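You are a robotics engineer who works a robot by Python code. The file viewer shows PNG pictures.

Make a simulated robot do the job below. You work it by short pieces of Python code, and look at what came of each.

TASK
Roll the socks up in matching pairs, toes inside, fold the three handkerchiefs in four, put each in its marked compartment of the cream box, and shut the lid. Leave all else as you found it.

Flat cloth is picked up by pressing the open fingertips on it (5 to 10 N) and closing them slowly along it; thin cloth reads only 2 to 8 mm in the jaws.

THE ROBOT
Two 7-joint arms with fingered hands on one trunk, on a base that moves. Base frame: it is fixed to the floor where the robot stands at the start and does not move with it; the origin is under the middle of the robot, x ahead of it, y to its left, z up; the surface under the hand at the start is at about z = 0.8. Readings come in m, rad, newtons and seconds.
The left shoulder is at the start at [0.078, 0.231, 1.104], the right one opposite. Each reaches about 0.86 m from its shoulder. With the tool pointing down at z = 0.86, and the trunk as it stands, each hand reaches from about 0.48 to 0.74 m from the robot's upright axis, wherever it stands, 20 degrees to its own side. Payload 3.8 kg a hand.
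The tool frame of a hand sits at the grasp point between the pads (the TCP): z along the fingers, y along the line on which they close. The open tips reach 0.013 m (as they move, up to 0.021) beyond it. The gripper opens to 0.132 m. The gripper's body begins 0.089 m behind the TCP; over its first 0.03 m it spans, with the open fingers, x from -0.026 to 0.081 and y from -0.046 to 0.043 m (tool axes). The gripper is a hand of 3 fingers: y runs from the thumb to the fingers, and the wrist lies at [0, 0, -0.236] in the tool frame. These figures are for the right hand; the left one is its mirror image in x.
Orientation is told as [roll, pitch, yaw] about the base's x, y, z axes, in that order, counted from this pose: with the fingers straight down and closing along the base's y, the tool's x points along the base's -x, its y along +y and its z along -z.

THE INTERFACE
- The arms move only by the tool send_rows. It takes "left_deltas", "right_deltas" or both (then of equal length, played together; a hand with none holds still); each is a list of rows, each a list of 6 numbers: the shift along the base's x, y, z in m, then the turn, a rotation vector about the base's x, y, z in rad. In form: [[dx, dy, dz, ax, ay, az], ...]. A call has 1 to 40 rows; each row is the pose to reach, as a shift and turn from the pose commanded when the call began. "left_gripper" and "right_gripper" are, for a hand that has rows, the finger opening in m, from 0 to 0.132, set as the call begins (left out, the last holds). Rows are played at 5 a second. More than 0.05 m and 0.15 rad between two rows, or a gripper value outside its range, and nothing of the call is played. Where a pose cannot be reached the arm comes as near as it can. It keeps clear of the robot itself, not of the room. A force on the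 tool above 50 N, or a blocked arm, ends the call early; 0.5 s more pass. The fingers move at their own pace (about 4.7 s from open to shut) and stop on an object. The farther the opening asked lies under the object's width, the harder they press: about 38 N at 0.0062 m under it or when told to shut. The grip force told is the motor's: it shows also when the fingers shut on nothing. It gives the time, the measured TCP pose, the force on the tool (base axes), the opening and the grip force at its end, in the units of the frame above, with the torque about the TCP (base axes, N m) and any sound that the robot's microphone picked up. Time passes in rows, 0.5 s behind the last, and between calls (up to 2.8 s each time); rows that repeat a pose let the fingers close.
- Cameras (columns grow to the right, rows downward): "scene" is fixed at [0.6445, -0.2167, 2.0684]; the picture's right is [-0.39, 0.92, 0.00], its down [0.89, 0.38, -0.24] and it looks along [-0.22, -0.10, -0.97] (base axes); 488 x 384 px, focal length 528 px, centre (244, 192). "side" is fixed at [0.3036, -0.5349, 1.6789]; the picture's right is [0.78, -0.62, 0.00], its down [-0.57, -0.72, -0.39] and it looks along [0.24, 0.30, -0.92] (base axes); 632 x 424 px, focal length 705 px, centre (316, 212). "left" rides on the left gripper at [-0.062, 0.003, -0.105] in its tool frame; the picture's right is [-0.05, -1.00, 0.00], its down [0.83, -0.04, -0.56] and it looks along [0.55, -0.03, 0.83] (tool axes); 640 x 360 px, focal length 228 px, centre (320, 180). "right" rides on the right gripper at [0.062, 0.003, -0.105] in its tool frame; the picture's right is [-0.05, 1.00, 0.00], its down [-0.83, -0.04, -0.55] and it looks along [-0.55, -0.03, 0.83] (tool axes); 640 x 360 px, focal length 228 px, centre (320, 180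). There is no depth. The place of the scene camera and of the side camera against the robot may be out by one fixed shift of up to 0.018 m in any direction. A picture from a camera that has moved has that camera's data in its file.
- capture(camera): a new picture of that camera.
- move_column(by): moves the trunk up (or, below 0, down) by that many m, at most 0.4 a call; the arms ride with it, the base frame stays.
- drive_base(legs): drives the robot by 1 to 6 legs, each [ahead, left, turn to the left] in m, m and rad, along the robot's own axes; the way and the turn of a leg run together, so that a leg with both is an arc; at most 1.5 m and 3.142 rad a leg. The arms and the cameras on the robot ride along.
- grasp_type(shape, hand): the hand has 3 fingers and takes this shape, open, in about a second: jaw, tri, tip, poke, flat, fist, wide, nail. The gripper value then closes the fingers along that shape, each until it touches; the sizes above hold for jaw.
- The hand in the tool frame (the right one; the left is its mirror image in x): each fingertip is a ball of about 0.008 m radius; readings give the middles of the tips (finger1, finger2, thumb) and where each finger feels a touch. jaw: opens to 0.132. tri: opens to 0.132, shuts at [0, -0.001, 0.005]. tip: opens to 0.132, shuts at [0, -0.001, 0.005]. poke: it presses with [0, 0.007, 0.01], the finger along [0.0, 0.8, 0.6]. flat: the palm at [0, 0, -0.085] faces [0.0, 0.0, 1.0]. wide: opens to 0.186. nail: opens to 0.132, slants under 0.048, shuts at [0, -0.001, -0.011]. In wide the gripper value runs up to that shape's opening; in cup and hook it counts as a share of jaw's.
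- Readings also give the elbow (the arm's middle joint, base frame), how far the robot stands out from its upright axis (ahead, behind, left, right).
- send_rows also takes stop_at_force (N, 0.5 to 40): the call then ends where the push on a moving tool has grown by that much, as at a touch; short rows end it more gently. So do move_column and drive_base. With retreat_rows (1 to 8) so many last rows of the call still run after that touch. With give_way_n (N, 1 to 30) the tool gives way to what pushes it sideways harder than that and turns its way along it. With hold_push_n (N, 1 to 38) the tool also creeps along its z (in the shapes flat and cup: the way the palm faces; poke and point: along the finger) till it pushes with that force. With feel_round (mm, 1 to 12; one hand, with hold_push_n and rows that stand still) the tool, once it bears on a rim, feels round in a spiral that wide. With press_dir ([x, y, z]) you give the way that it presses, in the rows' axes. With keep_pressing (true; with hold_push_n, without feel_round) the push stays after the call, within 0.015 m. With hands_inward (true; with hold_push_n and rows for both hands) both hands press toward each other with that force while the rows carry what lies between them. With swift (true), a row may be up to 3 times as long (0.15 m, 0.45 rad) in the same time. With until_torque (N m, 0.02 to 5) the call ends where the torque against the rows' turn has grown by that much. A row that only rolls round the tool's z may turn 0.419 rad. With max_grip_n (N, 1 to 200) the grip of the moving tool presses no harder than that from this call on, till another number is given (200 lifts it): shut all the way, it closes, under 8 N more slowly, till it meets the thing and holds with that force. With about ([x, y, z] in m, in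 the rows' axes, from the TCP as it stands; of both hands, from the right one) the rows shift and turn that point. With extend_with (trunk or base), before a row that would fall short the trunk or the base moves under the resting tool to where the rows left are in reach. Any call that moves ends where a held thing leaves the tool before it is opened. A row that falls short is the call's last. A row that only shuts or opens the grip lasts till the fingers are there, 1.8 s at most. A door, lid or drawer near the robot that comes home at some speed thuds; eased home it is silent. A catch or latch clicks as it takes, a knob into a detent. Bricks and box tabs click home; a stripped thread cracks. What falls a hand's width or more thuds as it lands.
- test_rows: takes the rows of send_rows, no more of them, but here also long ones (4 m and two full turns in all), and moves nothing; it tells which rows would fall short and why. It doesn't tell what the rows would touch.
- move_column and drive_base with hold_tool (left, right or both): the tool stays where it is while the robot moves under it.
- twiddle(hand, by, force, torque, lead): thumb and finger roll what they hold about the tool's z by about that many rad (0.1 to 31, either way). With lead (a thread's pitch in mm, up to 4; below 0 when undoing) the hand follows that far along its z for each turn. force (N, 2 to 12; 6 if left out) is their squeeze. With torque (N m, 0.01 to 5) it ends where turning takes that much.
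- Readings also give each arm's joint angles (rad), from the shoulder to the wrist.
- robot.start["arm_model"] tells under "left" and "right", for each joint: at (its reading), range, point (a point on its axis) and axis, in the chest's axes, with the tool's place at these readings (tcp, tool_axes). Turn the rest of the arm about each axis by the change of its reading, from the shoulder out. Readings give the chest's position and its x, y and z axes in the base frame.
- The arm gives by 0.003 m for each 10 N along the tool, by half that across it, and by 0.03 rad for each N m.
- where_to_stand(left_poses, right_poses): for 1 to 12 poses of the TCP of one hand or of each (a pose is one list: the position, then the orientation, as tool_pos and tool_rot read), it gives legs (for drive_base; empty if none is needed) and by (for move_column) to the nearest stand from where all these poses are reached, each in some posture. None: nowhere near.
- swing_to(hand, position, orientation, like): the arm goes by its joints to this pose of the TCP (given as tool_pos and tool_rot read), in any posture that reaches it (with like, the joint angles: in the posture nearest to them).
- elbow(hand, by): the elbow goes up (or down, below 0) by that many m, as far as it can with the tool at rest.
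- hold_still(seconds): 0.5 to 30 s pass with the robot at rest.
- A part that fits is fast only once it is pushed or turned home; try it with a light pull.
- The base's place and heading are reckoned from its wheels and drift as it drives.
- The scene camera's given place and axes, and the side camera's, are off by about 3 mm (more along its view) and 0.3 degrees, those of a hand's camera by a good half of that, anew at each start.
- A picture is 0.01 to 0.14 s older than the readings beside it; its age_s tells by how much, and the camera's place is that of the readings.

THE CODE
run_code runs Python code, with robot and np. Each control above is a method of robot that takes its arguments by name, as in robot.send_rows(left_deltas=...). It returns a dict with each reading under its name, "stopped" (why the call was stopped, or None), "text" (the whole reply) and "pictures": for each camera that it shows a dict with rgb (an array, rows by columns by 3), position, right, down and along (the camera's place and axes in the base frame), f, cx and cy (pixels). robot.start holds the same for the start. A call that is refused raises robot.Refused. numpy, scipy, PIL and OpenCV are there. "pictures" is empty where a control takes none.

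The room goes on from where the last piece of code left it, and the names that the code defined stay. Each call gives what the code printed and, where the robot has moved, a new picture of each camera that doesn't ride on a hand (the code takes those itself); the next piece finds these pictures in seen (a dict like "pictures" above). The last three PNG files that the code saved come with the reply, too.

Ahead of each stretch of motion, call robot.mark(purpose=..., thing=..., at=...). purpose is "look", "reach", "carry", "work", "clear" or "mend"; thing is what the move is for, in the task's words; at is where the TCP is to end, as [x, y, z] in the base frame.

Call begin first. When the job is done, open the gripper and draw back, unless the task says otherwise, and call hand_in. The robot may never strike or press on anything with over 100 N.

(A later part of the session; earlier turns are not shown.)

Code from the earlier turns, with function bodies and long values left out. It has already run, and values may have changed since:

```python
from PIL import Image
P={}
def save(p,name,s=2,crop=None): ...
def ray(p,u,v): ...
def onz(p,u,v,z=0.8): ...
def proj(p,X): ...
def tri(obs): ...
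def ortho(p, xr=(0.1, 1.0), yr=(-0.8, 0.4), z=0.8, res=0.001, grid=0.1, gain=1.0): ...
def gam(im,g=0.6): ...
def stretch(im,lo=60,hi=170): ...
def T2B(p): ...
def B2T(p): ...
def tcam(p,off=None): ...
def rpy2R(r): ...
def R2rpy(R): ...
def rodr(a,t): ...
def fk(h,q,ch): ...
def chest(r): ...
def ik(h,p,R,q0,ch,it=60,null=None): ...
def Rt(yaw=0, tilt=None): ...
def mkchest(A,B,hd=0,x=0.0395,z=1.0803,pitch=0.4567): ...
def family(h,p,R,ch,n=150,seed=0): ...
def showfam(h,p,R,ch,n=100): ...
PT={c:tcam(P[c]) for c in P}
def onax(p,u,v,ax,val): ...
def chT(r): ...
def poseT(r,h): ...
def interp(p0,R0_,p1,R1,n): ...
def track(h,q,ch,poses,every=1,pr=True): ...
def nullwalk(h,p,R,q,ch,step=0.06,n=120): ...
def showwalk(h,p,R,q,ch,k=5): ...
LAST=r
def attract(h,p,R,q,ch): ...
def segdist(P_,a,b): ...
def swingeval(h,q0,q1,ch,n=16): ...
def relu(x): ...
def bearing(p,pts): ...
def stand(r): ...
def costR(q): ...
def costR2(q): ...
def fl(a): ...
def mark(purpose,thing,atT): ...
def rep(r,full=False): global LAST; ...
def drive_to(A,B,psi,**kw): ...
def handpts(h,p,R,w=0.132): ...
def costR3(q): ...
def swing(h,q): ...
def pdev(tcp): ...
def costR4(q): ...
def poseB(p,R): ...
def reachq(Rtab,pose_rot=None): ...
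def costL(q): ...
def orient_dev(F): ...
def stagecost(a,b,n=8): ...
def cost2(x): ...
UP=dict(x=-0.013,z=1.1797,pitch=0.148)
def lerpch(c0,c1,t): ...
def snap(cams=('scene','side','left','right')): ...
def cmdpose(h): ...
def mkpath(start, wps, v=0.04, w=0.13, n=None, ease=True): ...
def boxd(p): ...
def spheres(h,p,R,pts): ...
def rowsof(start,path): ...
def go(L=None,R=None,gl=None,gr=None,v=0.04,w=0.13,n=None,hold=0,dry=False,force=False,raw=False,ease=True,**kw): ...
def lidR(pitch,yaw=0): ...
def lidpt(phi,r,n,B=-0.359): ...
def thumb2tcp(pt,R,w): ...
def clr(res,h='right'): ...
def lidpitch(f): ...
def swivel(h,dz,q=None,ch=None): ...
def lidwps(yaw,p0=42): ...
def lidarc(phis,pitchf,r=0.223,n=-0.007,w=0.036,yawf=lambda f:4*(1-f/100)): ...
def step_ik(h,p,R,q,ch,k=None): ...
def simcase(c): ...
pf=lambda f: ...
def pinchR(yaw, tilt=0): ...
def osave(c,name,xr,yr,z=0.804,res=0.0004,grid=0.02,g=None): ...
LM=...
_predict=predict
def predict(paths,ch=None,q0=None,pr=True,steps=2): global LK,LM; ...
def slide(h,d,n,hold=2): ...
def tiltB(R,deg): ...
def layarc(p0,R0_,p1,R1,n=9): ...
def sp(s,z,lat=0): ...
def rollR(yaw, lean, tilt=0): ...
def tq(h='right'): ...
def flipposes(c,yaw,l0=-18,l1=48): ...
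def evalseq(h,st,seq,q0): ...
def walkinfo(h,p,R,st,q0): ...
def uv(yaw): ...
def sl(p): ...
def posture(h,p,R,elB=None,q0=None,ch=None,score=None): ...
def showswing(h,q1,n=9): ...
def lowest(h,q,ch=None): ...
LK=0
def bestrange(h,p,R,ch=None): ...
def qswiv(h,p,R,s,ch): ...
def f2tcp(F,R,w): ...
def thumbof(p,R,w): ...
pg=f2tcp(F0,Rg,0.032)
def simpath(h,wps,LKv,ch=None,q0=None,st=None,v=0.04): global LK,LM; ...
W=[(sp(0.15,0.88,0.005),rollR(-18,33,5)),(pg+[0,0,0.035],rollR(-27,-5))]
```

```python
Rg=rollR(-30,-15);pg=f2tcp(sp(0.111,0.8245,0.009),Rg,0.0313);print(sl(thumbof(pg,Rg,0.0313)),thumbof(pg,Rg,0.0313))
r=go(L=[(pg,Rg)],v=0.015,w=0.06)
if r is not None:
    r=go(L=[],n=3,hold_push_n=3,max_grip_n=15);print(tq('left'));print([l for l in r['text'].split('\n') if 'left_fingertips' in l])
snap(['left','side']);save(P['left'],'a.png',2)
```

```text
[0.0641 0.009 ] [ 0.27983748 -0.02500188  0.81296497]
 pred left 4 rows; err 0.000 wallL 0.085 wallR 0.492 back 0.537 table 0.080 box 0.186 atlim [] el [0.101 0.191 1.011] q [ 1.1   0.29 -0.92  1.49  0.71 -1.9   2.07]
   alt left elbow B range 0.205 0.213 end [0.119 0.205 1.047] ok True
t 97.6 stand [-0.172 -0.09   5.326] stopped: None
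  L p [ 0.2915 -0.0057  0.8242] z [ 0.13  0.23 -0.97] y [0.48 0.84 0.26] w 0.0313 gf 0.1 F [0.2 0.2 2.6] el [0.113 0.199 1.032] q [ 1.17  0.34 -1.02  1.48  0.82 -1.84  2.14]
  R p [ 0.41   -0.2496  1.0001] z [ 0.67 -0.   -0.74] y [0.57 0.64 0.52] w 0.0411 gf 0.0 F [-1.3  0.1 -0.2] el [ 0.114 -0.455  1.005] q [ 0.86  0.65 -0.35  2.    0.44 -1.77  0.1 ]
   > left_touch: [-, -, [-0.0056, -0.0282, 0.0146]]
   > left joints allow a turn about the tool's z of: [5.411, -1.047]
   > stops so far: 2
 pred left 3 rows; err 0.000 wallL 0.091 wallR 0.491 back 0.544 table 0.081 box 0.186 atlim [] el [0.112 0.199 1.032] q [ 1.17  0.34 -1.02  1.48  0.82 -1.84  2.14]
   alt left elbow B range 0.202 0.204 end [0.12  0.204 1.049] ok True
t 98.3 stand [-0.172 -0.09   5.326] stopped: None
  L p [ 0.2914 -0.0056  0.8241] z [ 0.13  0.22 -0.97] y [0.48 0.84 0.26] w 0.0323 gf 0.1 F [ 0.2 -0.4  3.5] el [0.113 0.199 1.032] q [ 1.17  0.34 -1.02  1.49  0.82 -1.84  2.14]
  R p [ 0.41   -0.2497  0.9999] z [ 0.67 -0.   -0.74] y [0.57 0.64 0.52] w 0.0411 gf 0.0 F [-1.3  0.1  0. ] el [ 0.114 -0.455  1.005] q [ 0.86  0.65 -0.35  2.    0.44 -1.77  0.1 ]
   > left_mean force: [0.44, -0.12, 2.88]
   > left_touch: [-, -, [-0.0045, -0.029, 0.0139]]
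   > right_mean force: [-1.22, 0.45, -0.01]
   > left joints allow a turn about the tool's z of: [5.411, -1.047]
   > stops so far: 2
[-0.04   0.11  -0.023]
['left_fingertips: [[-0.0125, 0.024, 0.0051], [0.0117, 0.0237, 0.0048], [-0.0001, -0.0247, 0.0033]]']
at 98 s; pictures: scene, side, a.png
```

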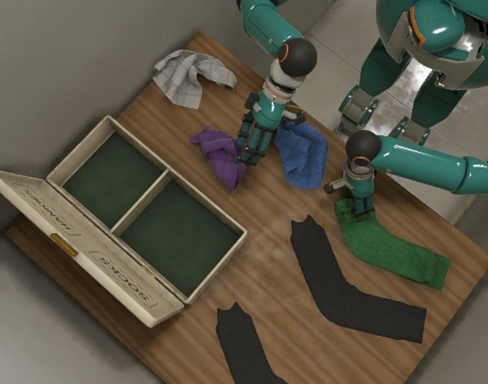

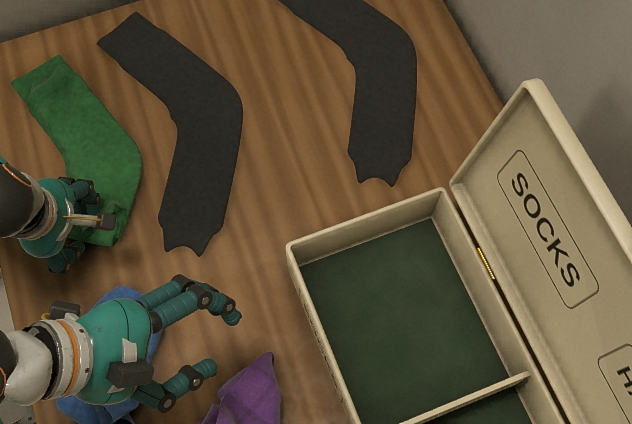

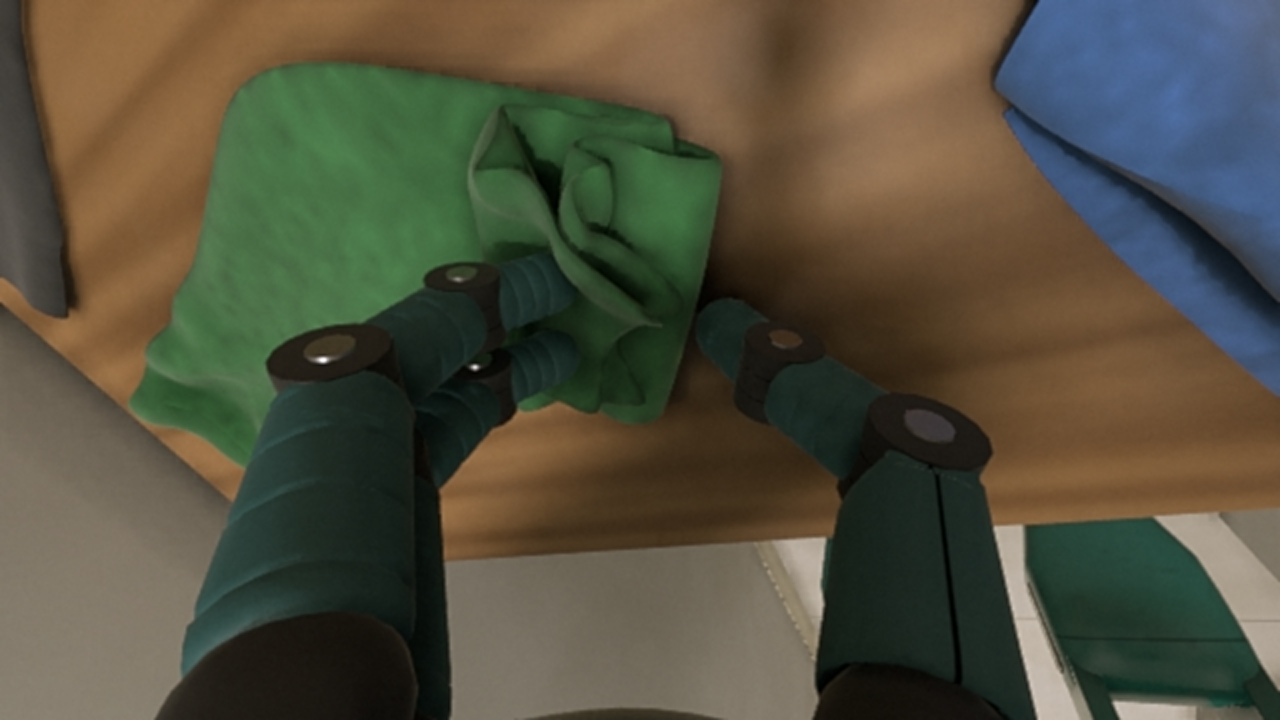

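```python
mark('work','green socks: roll',sp(0.1,0.825,0.009))
rows=[]
for w_,s_,z_,l_ in [(0.028,0.111,0.823,-13.4),(0.022,0.111,0.8215,-13),(0.017,0.1105,0.821,-10),(0.013,0.110,0.821,-3),(0.011,0.110,0.821,4),(0.010,0.110,0.8215,10),(0.010,0.110,0.8215,10)]:
    R=rollR(-30,l_);rows.append((f2tcp(sp(s_,z_,0.009),R,w_),R))
r=go(L=rows,raw=True,gl=0.0,hold_push_n=3)
snap(['left','side']);save(P['left'],'a.png',2);save(P['side'],'b.png',5,(0,130,200,290))
```

```text
pred left 7 rows; err 0.000 wallL 0.052 wallR 0.499 back 0.515 table 0.080 box 0.186 atlim [] el [0.097 0.238 1.022] q [ 1.08  0.44 -0.78  1.39  1.12 -1.71  1.89]
   alt left elbow B range 0.207 0.246 end [0.102 0.246 1.036] ok True
t 100.2 stand [-0.172 -0.09   5.326] stopped: None
  L p [0.297  0.0049 0.8303] z [-0.08 -0.15 -0.99] y [ 0.5   0.85 -0.17] w 0.0000 gf 3.8 F [0.3 1.5 3.6] el [0.097 0.238 1.022] q [ 1.08  0.44 -0.77  1.4   1.11 -1.71  1.88]
  R p [ 0.41   -0.2496  0.9999] z [ 0.67 -0.   -0.74] y [0.57 0.64 0.52] w 0.0411 gf 0.2 F [-1.1  0.2 -0.1] el [ 0.114 -0.455  1.005] q [ 0.86  0.65 -0.35  2.    0.44 -1.77  0.1 ]
   > left joints allow a turn about the tool's z of: [4.887, -1.396]
   > stops so far: 2
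at 100 s; pictures: scene, side, a.png, b.png
```

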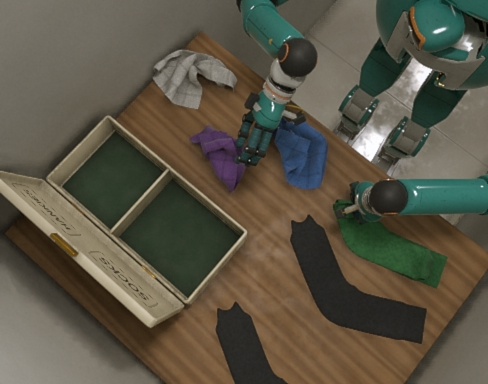

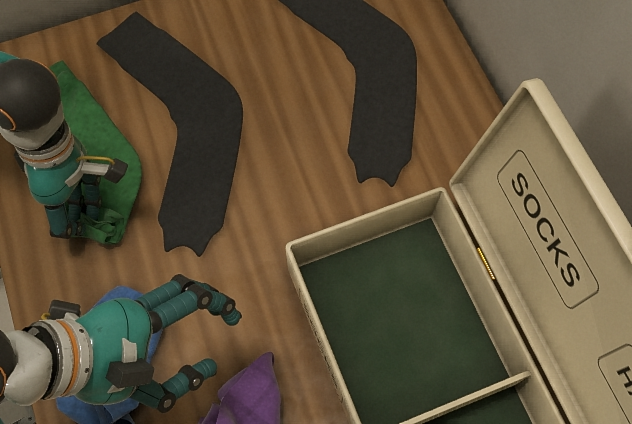

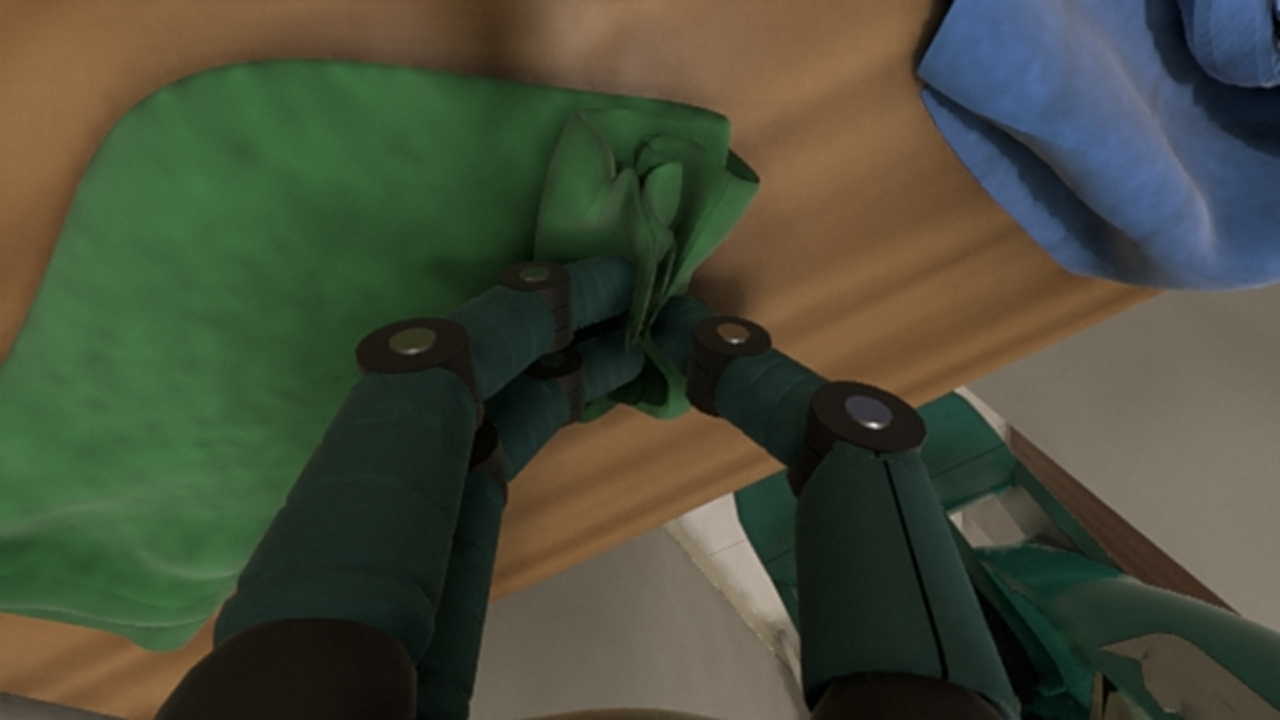

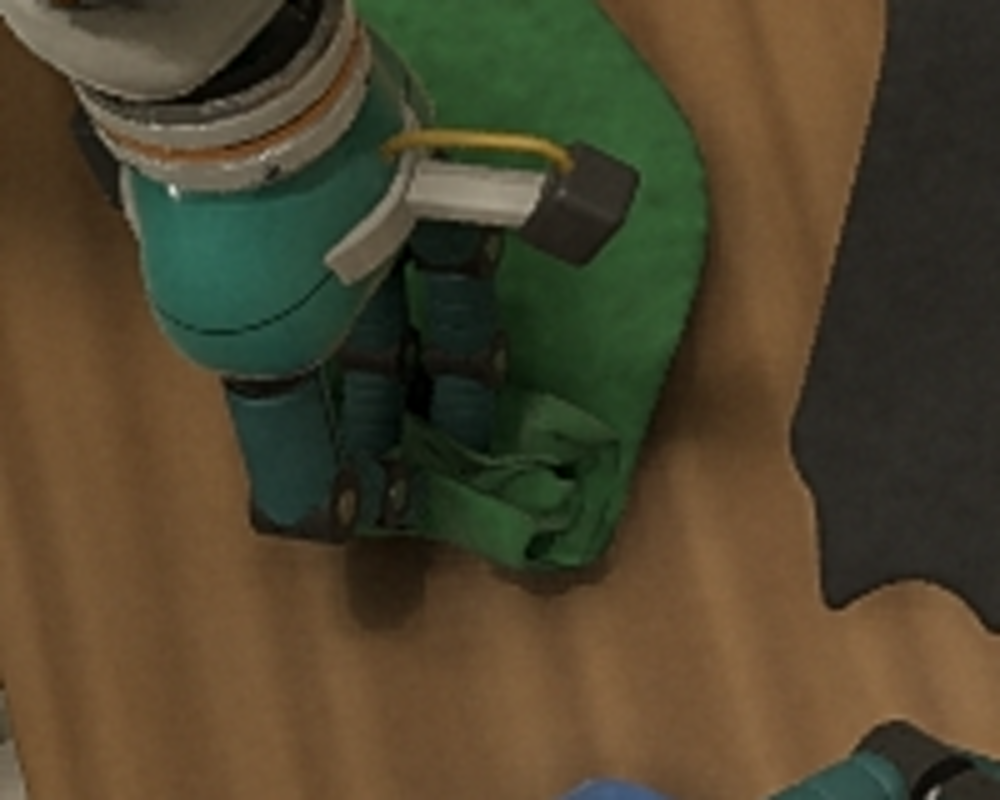

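```python
top=(np.array([0.300,0.005,0.868]),rollR(-20,18));end=(np.array([0.305,0.045,0.83]),rollR(-3,42))
for k in (0,1):
    ok,o=simpath('left',[top,end],k);print(k,ok,[float(x[2][3][1].round(3)) for x in o],[float(x[0][5].round(2)) for x in o])
r=go(L=[top],v=0.012,w=0.07)
snap(['left','side']);save(P['left'],'a.png',2);save(P['side'],'b.png',5,(0,130,200,290))
```

```text
0 False [0.241, 0.248, 0.256, 0.267, 0.278, 0.286, 0.289] [-1.73, -1.74, -1.71, -1.66, -1.61, -1.55, -1.52]
1 False [0.241, 0.248, 0.256, 0.267, 0.278, 0.286, 0.289] [-1.73, -1.74, -1.71, -1.66, -1.61, -1.55, -1.52]
 pred left 5 rows; err 0.000 wallL 0.040 wallR 0.574 back 0.505 table 0.092 box 0.192 atlim [] el [0.093 0.25  1.023] q [ 1.06  0.46 -0.64  1.42  1.21 -1.74  2.02]
t 101.7 stand [-0.172 -0.09   5.326] stopped: None
  L p [0.2999 0.005  0.8688] z [-0.11 -0.3  -0.95] y [ 0.32  0.89 -0.32] w 0.0000 gf 14.8 F [-0.5  0.3  0. ] el [0.093 0.25  1.023] q [ 1.06  0.46 -0.63  1.42  1.22 -1.74  2.02]
  R p [ 0.4102 -0.2496  1.0002] z [ 0.67 -0.   -0.74] y [0.57 0.64 0.52] w 0.0411 gf 0.0 F [-1.3  0.3 -0.1] el [ 0.114 -0.455  1.005] q [ 0.86  0.65 -0.35  2.    0.44 -1.77  0.1 ]
   > left joints allow a turn about the tool's z of: [5.061, -1.047]
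   > stops so far: 2
at 102 s; pictures: scene, side, a.png, b.png
```

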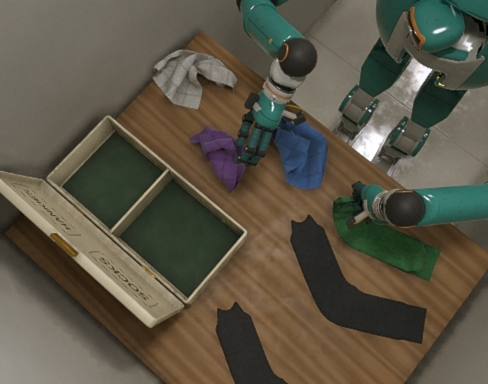

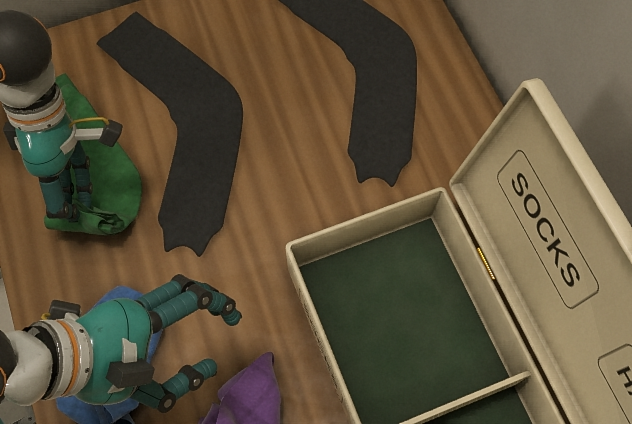

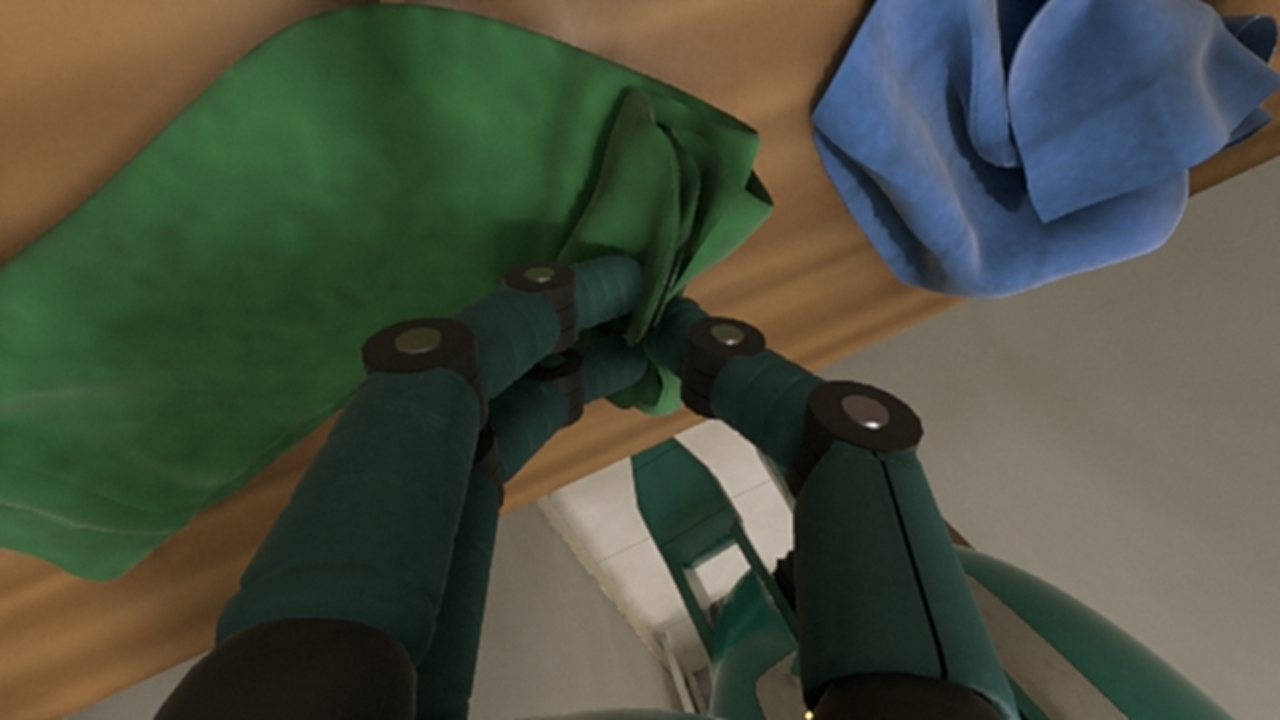

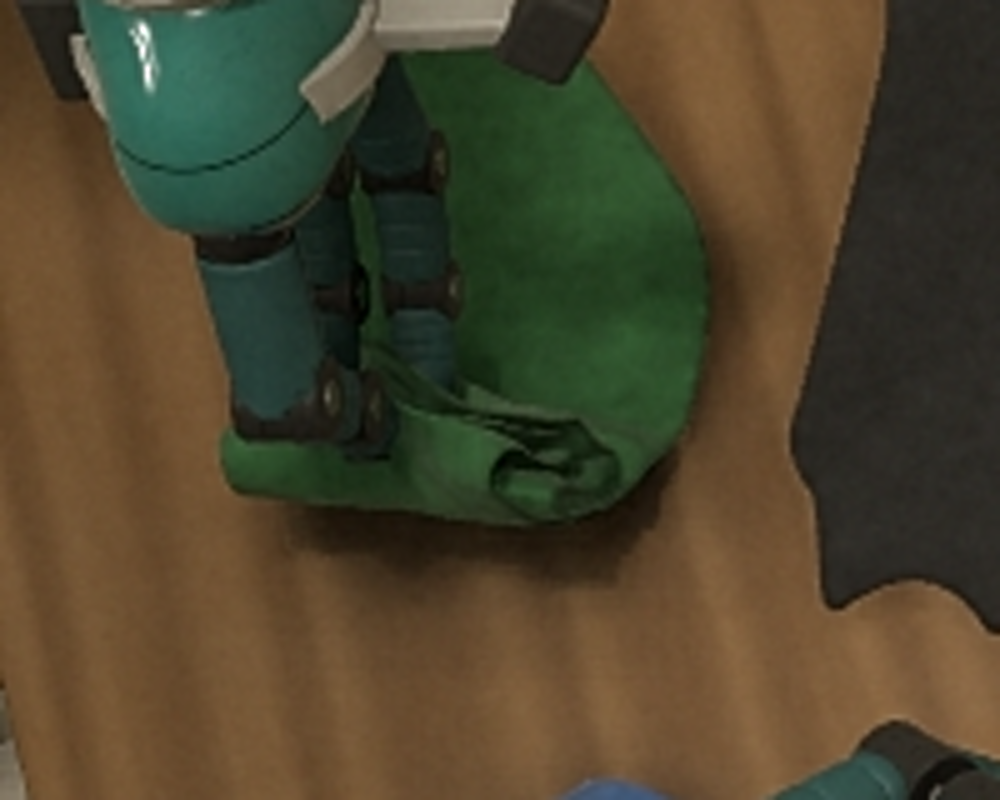

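```python
def basesim(h,st1,n=8,q=None):
    st0=np.array(stand(LAST));q=np.array(LAST[h+'_joint angles']) if q is None else q;p,R=cmdpose(h)
    for t in np.linspace(0,1,n+1)[1:]:
        ch=mkchest(*(st0+(np.array(st1)-st0)*t),**UP);q,e,pts=ik(h,p,R,q,ch)
    return q,ch
seq=[end,(np.array([0.305,0.06,0.88]),rollR(-3,30)),(np.array([0.31,-0.01,0.825]),rollR(-3,-15)),(np.array([0.31,-0.0,0.825]),rollR(-3,10)),(np.array([0.31,0.0,0.87]),rollR(5,20)),(np.array([0.305,0.045,0.83]),rollR(15,42))]
for st in [(-0.21,-0.09,5.3),(-0.21,-0.12,5.3),(-0.23,-0.12,5.3),(-0.23,-0.09,5.3)]:
    q,ch=basesim('left',st)
    for k in (0,1):
        ok,o=simpath('left',seq,k,ch,{'left':q});print(st,k,ok,'elB',[float(x[2][3][1].round(2)) for x in o[::2]],'q6min',min(x[0][5] for x in o).round(2),'q4min',min(x[0][3] for x in o).round(2))
```

```text
(-0.21, -0.09, 5.3) 0 False elB [0.24, 0.26, 0.28, 0.28, 0.24, 0.17, 0.16, 0.21, 0.24, 0.27, 0.29] q6min -1.78 q4min 1.02
(-0.21, -0.09, 5.3) 1 False elB [0.24, 0.26, 0.28, 0.28, 0.24, 0.17, 0.16, 0.21, 0.24, 0.27, 0.29] q6min -1.77 q4min 1.02
(-0.21, -0.12, 5.3) 0 False elB [0.22, 0.24, 0.26, 0.26, 0.23, 0.17, 0.16, 0.2, 0.23, 0.26, 0.27] q6min -1.79 q4min 1.1
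(-0.21, -0.12, 5.3) 1 False elB [0.22, 0.24, 0.26, 0.26, 0.23, 0.17, 0.16, 0.2, 0.23, 0.26, 0.28] q6min -1.79 q4min 1.1
(-0.23, -0.12, 5.3) 0 True elB [0.21, 0.23, 0.25, 0.25, 0.21, 0.15, 0.14, 0.18, 0.22, 0.25, 0.26] q6min -1.74 q4min 0.95
(-0.23, -0.12, 5.3) 1 True elB [0.21, 0.23, 0.25, 0.25, 0.21, 0.15, 0.14, 0.18, 0.22, 0.25, 0.26] q6min -1.74 q4min 0.95
(-0.23, -0.09, 5.3) 0 False elB [0.22, 0.24, 0.26, 0.26, 0.22, 0.16, 0.14, 0.19, 0.23, 0.26, 0.28] q6min -1.72 q4min 0.86
(-0.23, -0.09, 5.3) 1 False elB [0.22, 0.24, 0.26, 0.26, 0.22, 0.16, 0.14, 0.19, 0.23, 0.26, 0.28] q6min -1.72 q4min 0.86
at 102 s; pictures: scene, side
```

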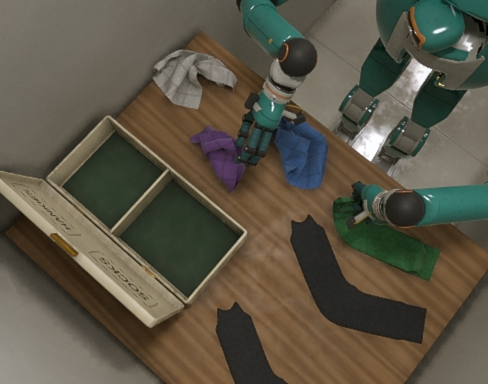

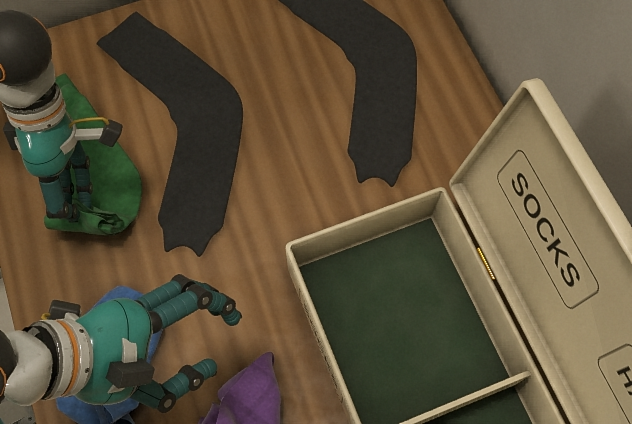

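```python
r=drive_to(-0.23,-0.12,5.3,hold_tool='left')
print('sw',lowest('left',np.array(LAST['left_joint angles'])))
res=go(L=[end],dry=True)
snap(['left','side']);save(P['left'],'a.png',2);save(P['side'],'b.png',5,(0,130,200,290))
```

```text
t 103.8 stand [-0.233 -0.127  5.269] stopped: None
  L p [0.2991 0.0031 0.8682] z [-0.11 -0.29 -0.95] y [ 0.33  0.89 -0.32] w 0.0000 gf 15.1 F [-0.7  0.2 -0.2] el [0.058 0.199 1.054] q [ 1.18  0.43 -0.62  1.08  1.22 -1.7   1.79]
  R p [ 0.3507 -0.2821  0.9996] z [ 0.67 -0.   -0.74] y [0.57 0.64 0.52] w 0.0411 gf 0.0 F [-1.2 -0.1  0.2] el [ 0.054 -0.487  1.005] q [ 0.86  0.65 -0.35  2.    0.44 -1.77  0.1 ]
   > stops so far: 2
sw 51.023198685945665
 pred left 5 rows; err 0.000 wallL 0.053 wallR 0.604 back 0.502 table 0.063 box 0.216 atlim [] el [0.016 0.237 1.008] q [ 0.97  0.49 -0.38  0.96  1.42 -1.54  1.71]
at 104 s; pictures: scene, side, a.png, b.png
```

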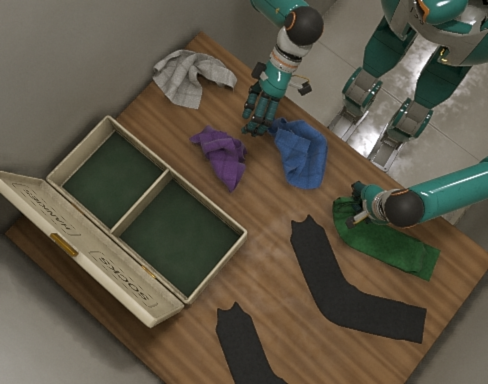

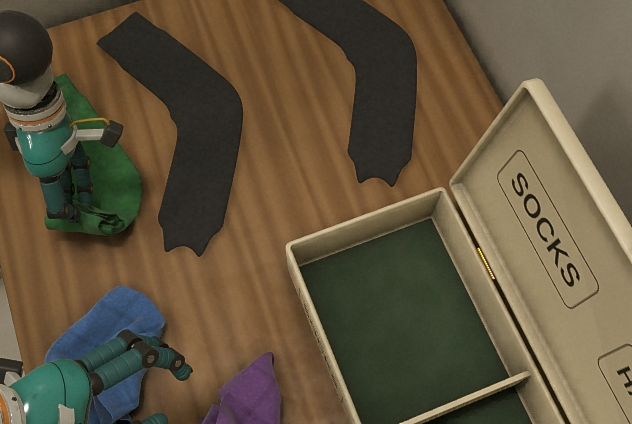

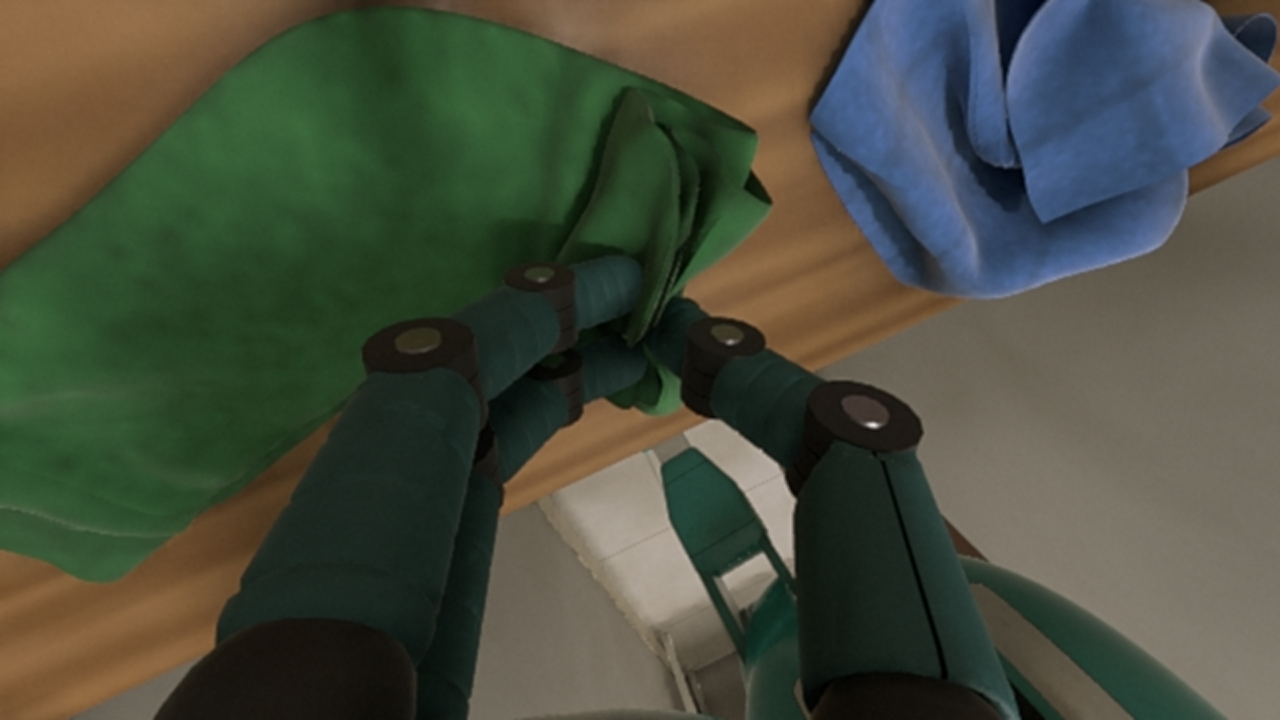

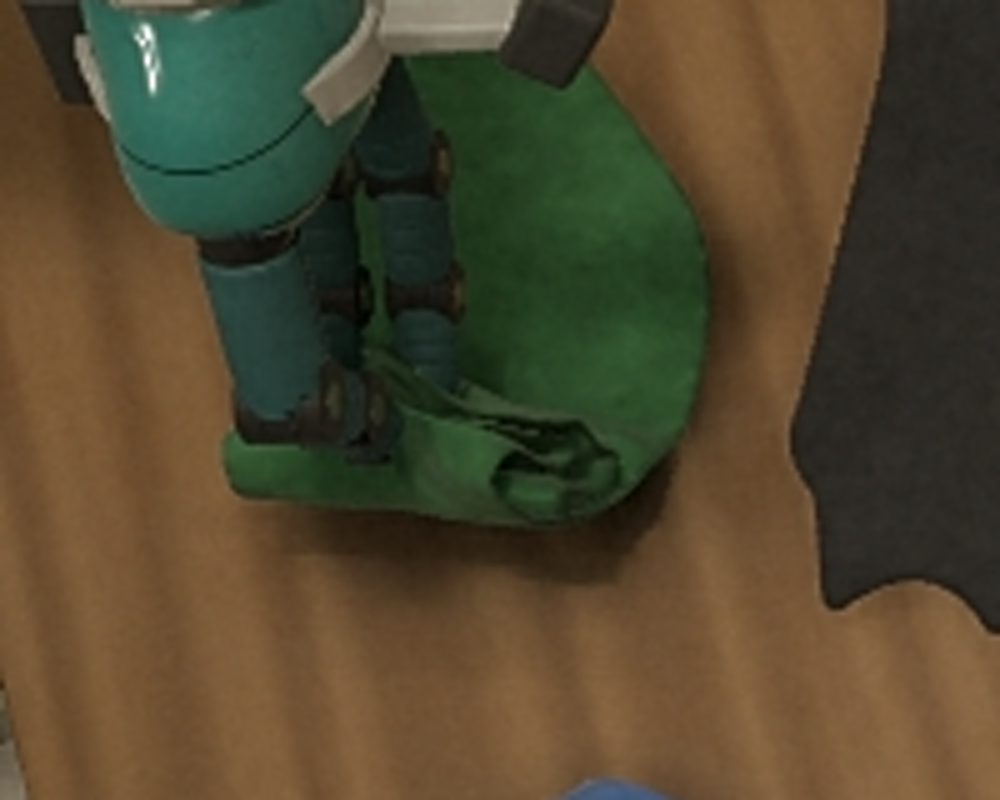

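```python
mid=(np.array([0.303,0.052,0.848]),rollR(-5,44))
r=go(L=[mid],v=0.012,w=0.08)
snap(['left','side']);save(P['left'],'a.png',2);save(P['side'],'b.png',5,(0,100,200,290))
```

```text
pred left 8 rows; err 0.000 wallL 0.049 wallR 0.600 back 0.502 table 0.078 box 0.214 atlim [] el [0.019 0.241 1.015] q [ 0.99  0.5  -0.36  0.94  1.46 -1.59  1.67]
t 105.7 stand [-0.233 -0.127  5.269] stopped: None
  L p [0.3026 0.0528 0.8484] z [-0.06 -0.69 -0.72] y [ 0.06  0.72 -0.69] w 0.0000 gf 15.1 F [-1.3  0.8 -0.1] el [0.019 0.241 1.014] q [ 0.99  0.5  -0.35  0.95  1.46 -1.6   1.68]
  R p [ 0.3509 -0.2818  0.9998] z [ 0.67 -0.   -0.74] y [0.57 0.64 0.52] w 0.0411 gf 0.0 F [-1.2 -0.1  0. ] el [ 0.055 -0.486  1.005] q [ 0.86  0.65 -0.35  2.    0.44 -1.77  0.1 ]
   > left joints allow a turn about the tool's z of: [4.538, -1.396]
   > stops so far: 2
at 106 s; pictures: scene, side, a.png, b.png
```

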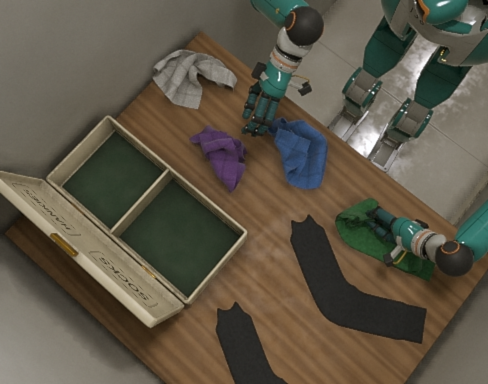

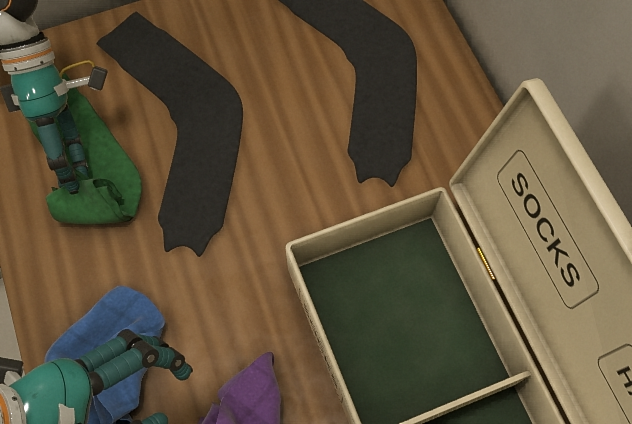

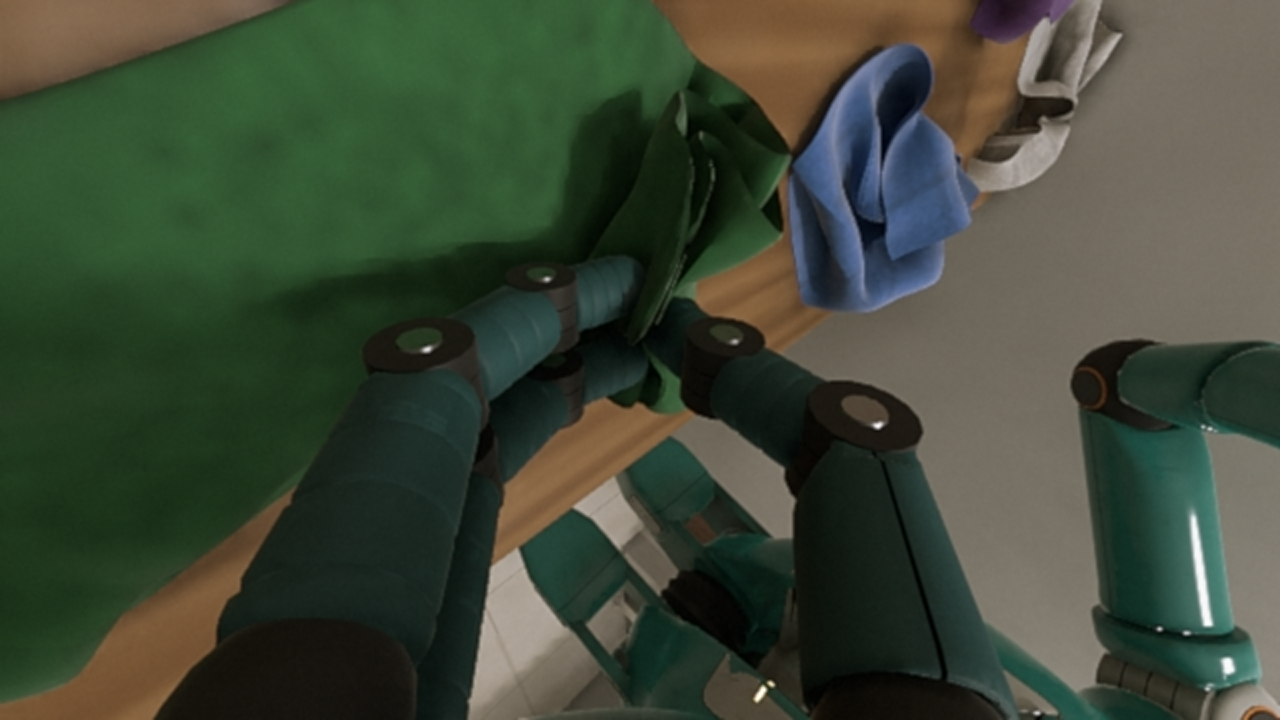

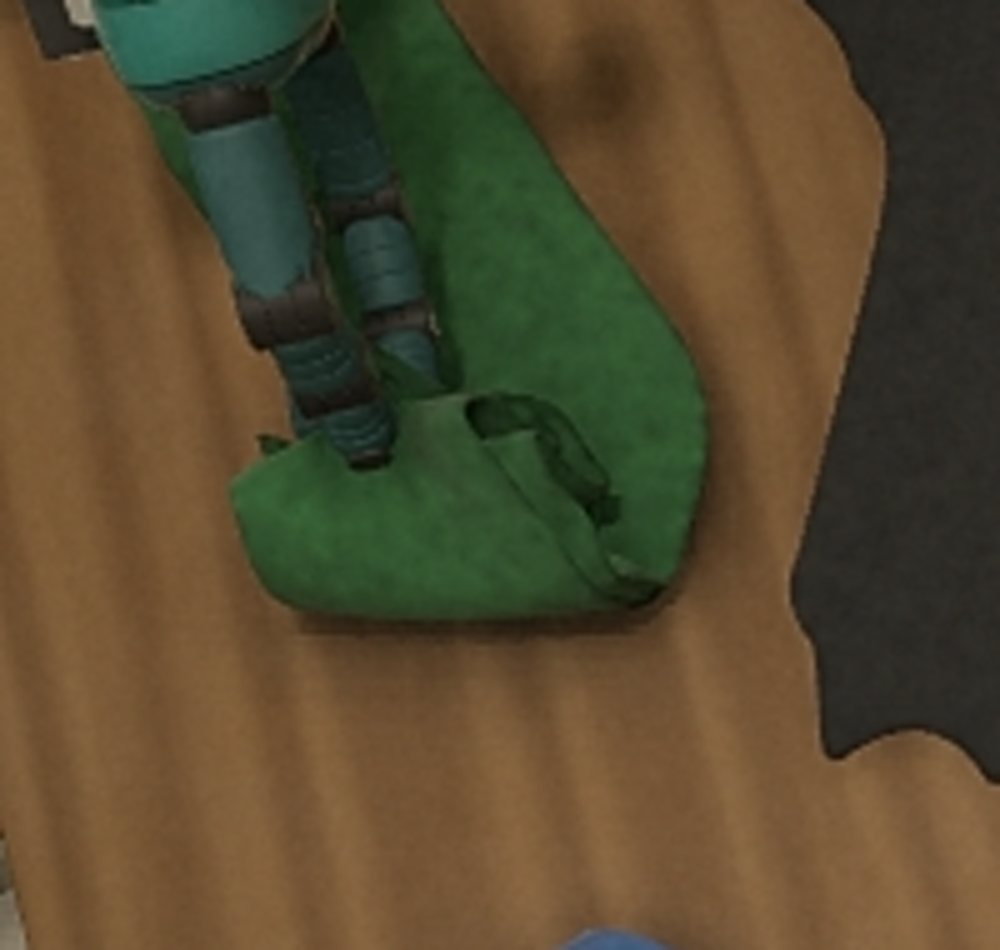

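```python
snap(['scene','side','right'])
def two(xr,yr,z,res=0.0005,name='a.png',cams=('scene','side'),g=None):
    ims=[]
    for c in cams:
        p=dict(PT[c])
        if g: p['rgb']=gam(p['rgb'],g)
        ims.append(ortho(p,xr=xr,yr=yr,z=z,res=res,grid=0.02))
    Image.fromarray(np.vstack(ims)).save(name)
two((0.2,0.44),(-0.1,0.32),0.806,res=0.0004)
save(P['right'],'b.png',2)
```

```text
at 108 s; pictures: a.png, b.png
```

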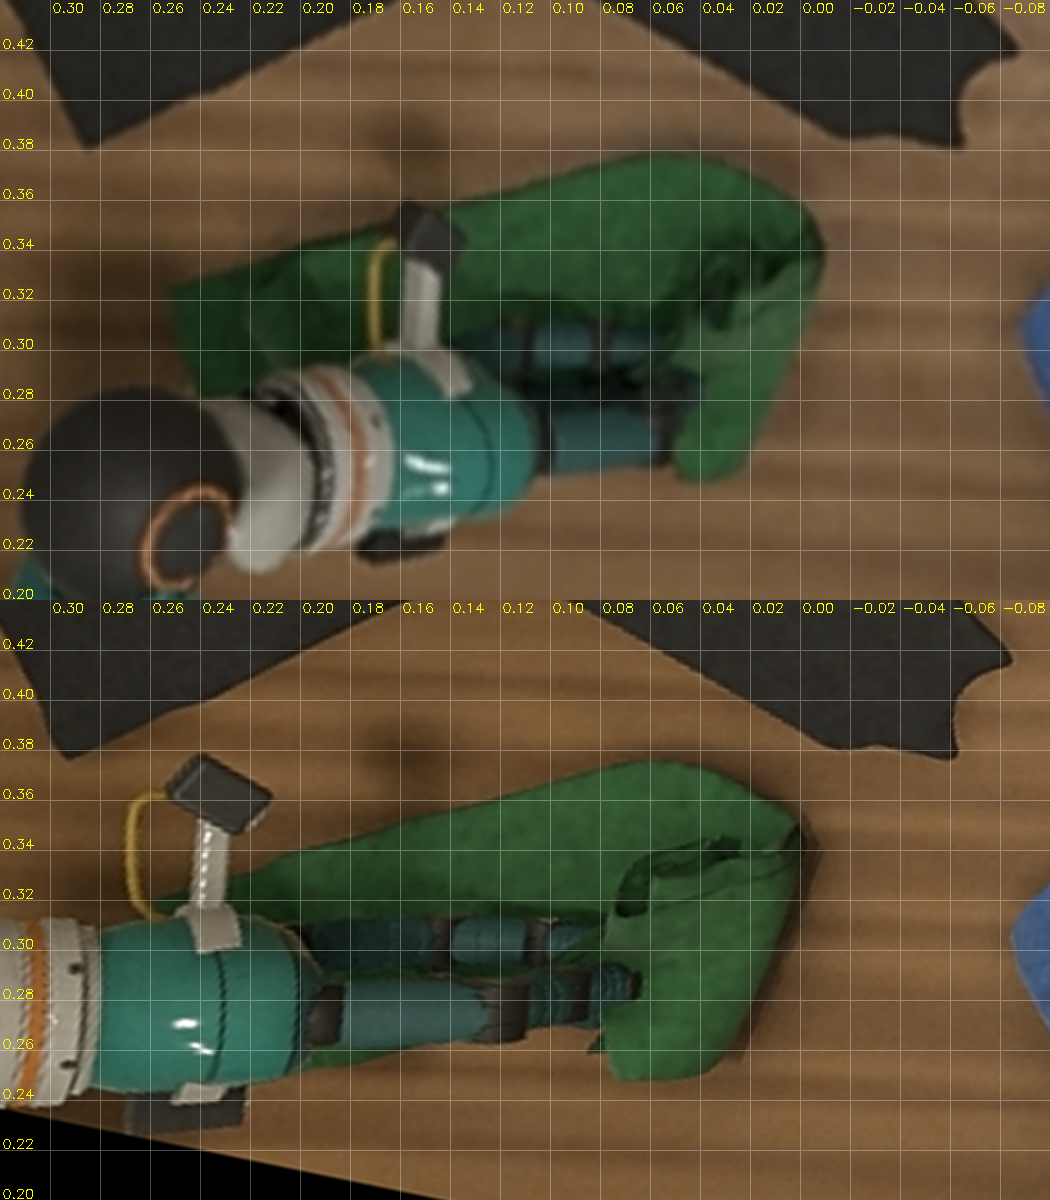

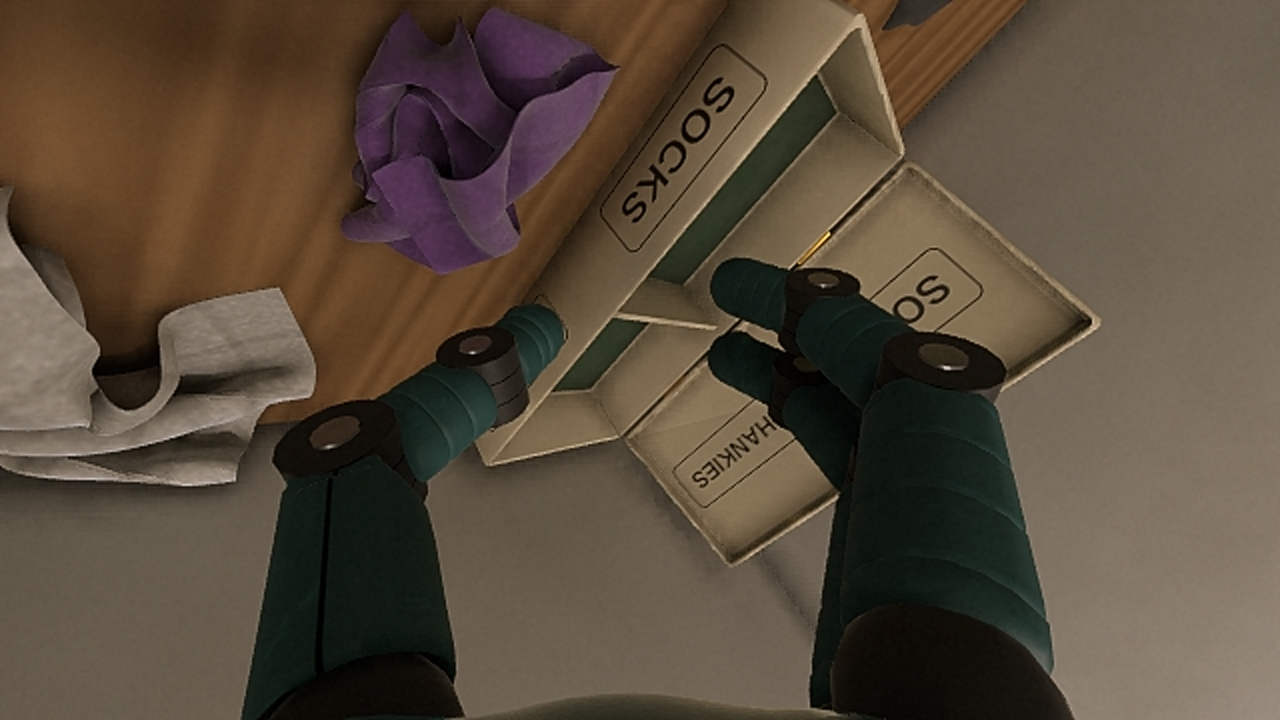

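```python
Re=rollR(0,46);pe=np.array([0.314,0.062,0.831])
r=go(L=[(pe,Re)],v=0.01,w=0.06)
def release_rows(p,R,w1,back=0.045,up=0.015,nopen=3,R1=None):
    F=p+R@np.array([0,0.008,0.005]);rows=[]
    for k in range(nopen): rows.append((f2tcp(F,R,min(w1,0.0056*(k+0.7))),R))
    p1=f2tcp(F,R,w1)
    for t in (0.15,0.4,0.7,0.9,1): rows.append((rows[nopen-1][0]*(1-min(1,2*t))+p1*min(1,2*t)-R[:,2]*back*t+[0,0,up*t],R))
    return rows
mark('clear','green socks',pe+[0,0.02,0.055])
r=go(L=release_rows(*cmdpose('left'),0.034,back=0.035,up=0.012),raw=True,gl=0.034)
snap(['scene','side','left']);save(P['left'],'a.png',2);save(P['side'],'b.png',5,(0,100,200,290))
two((0.2,0.44),(-0.1,0.32),0.815,res=0.0004,name='c.png')
```

```text
pred left 4 rows; err 0.000 wallL 0.049 wallR 0.689 back 0.499 table 0.058 box 0.286 atlim [] el [0.015 0.24  1.009] q [ 0.97  0.49 -0.33  0.88  1.46 -1.53  1.66]
t 109.1 stand [-0.233 -0.127  5.269] stopped: None
  L p [0.3145 0.0613 0.8305] z [ 0.   -0.72 -0.69] y [-0.    0.69 -0.72] w 0.0000 gf 14.6 F [-1.4  0.5  0.5] el [0.015 0.24  1.008] q [ 0.97  0.49 -0.32  0.88  1.46 -1.53  1.66]
  R p [ 0.3508 -0.2818  0.9998] z [ 0.67 -0.   -0.74] y [0.57 0.64 0.52] w 0.0411 gf 0.1 F [-1.1 -0.  -0.1] el [ 0.055 -0.486  1.005] q [ 0.86  0.65 -0.35  2.    0.44 -1.77  0.1 ]
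   > left joints allow a turn about the tool's z of: [4.538, -1.396]
   > stops so far: 2
 pred left 8 rows; err 0.000 wallL 0.034 wallR 0.693 back 0.499 table 0.059 box 0.291 atlim [] el [0.016 0.256 1.021] q [ 0.99  0.55 -0.3   0.98  1.49 -1.6   1.75]
t 111.7 stand [-0.233 -0.127  5.269] stopped: None
  L p [0.3149 0.0753 0.8797] z [ 0.   -0.72 -0.69] y [-0.    0.69 -0.72] w 0.0333 gf 0.0 F [-0.8  0.6 -0.1] el [0.017 0.256 1.021] q [ 0.99  0.55 -0.29  0.98  1.48 -1.6   1.74]
  R p [ 0.3509 -0.2819  0.9996] z [ 0.67 -0.   -0.74] y [0.57 0.64 0.51] w 0.0411 gf 0.0 F [-1.1 -0.1 -0.2] el [ 0.055 -0.486  1.005] q [ 0.86  0.65 -0.35  2.    0.44 -1.77  0.1 ]
   > left joints allow a turn about the tool's z of: [4.712, -1.222]
   > stops so far: 2
at 112 s; pictures: scene, side, a.png, b.png, c.png
```

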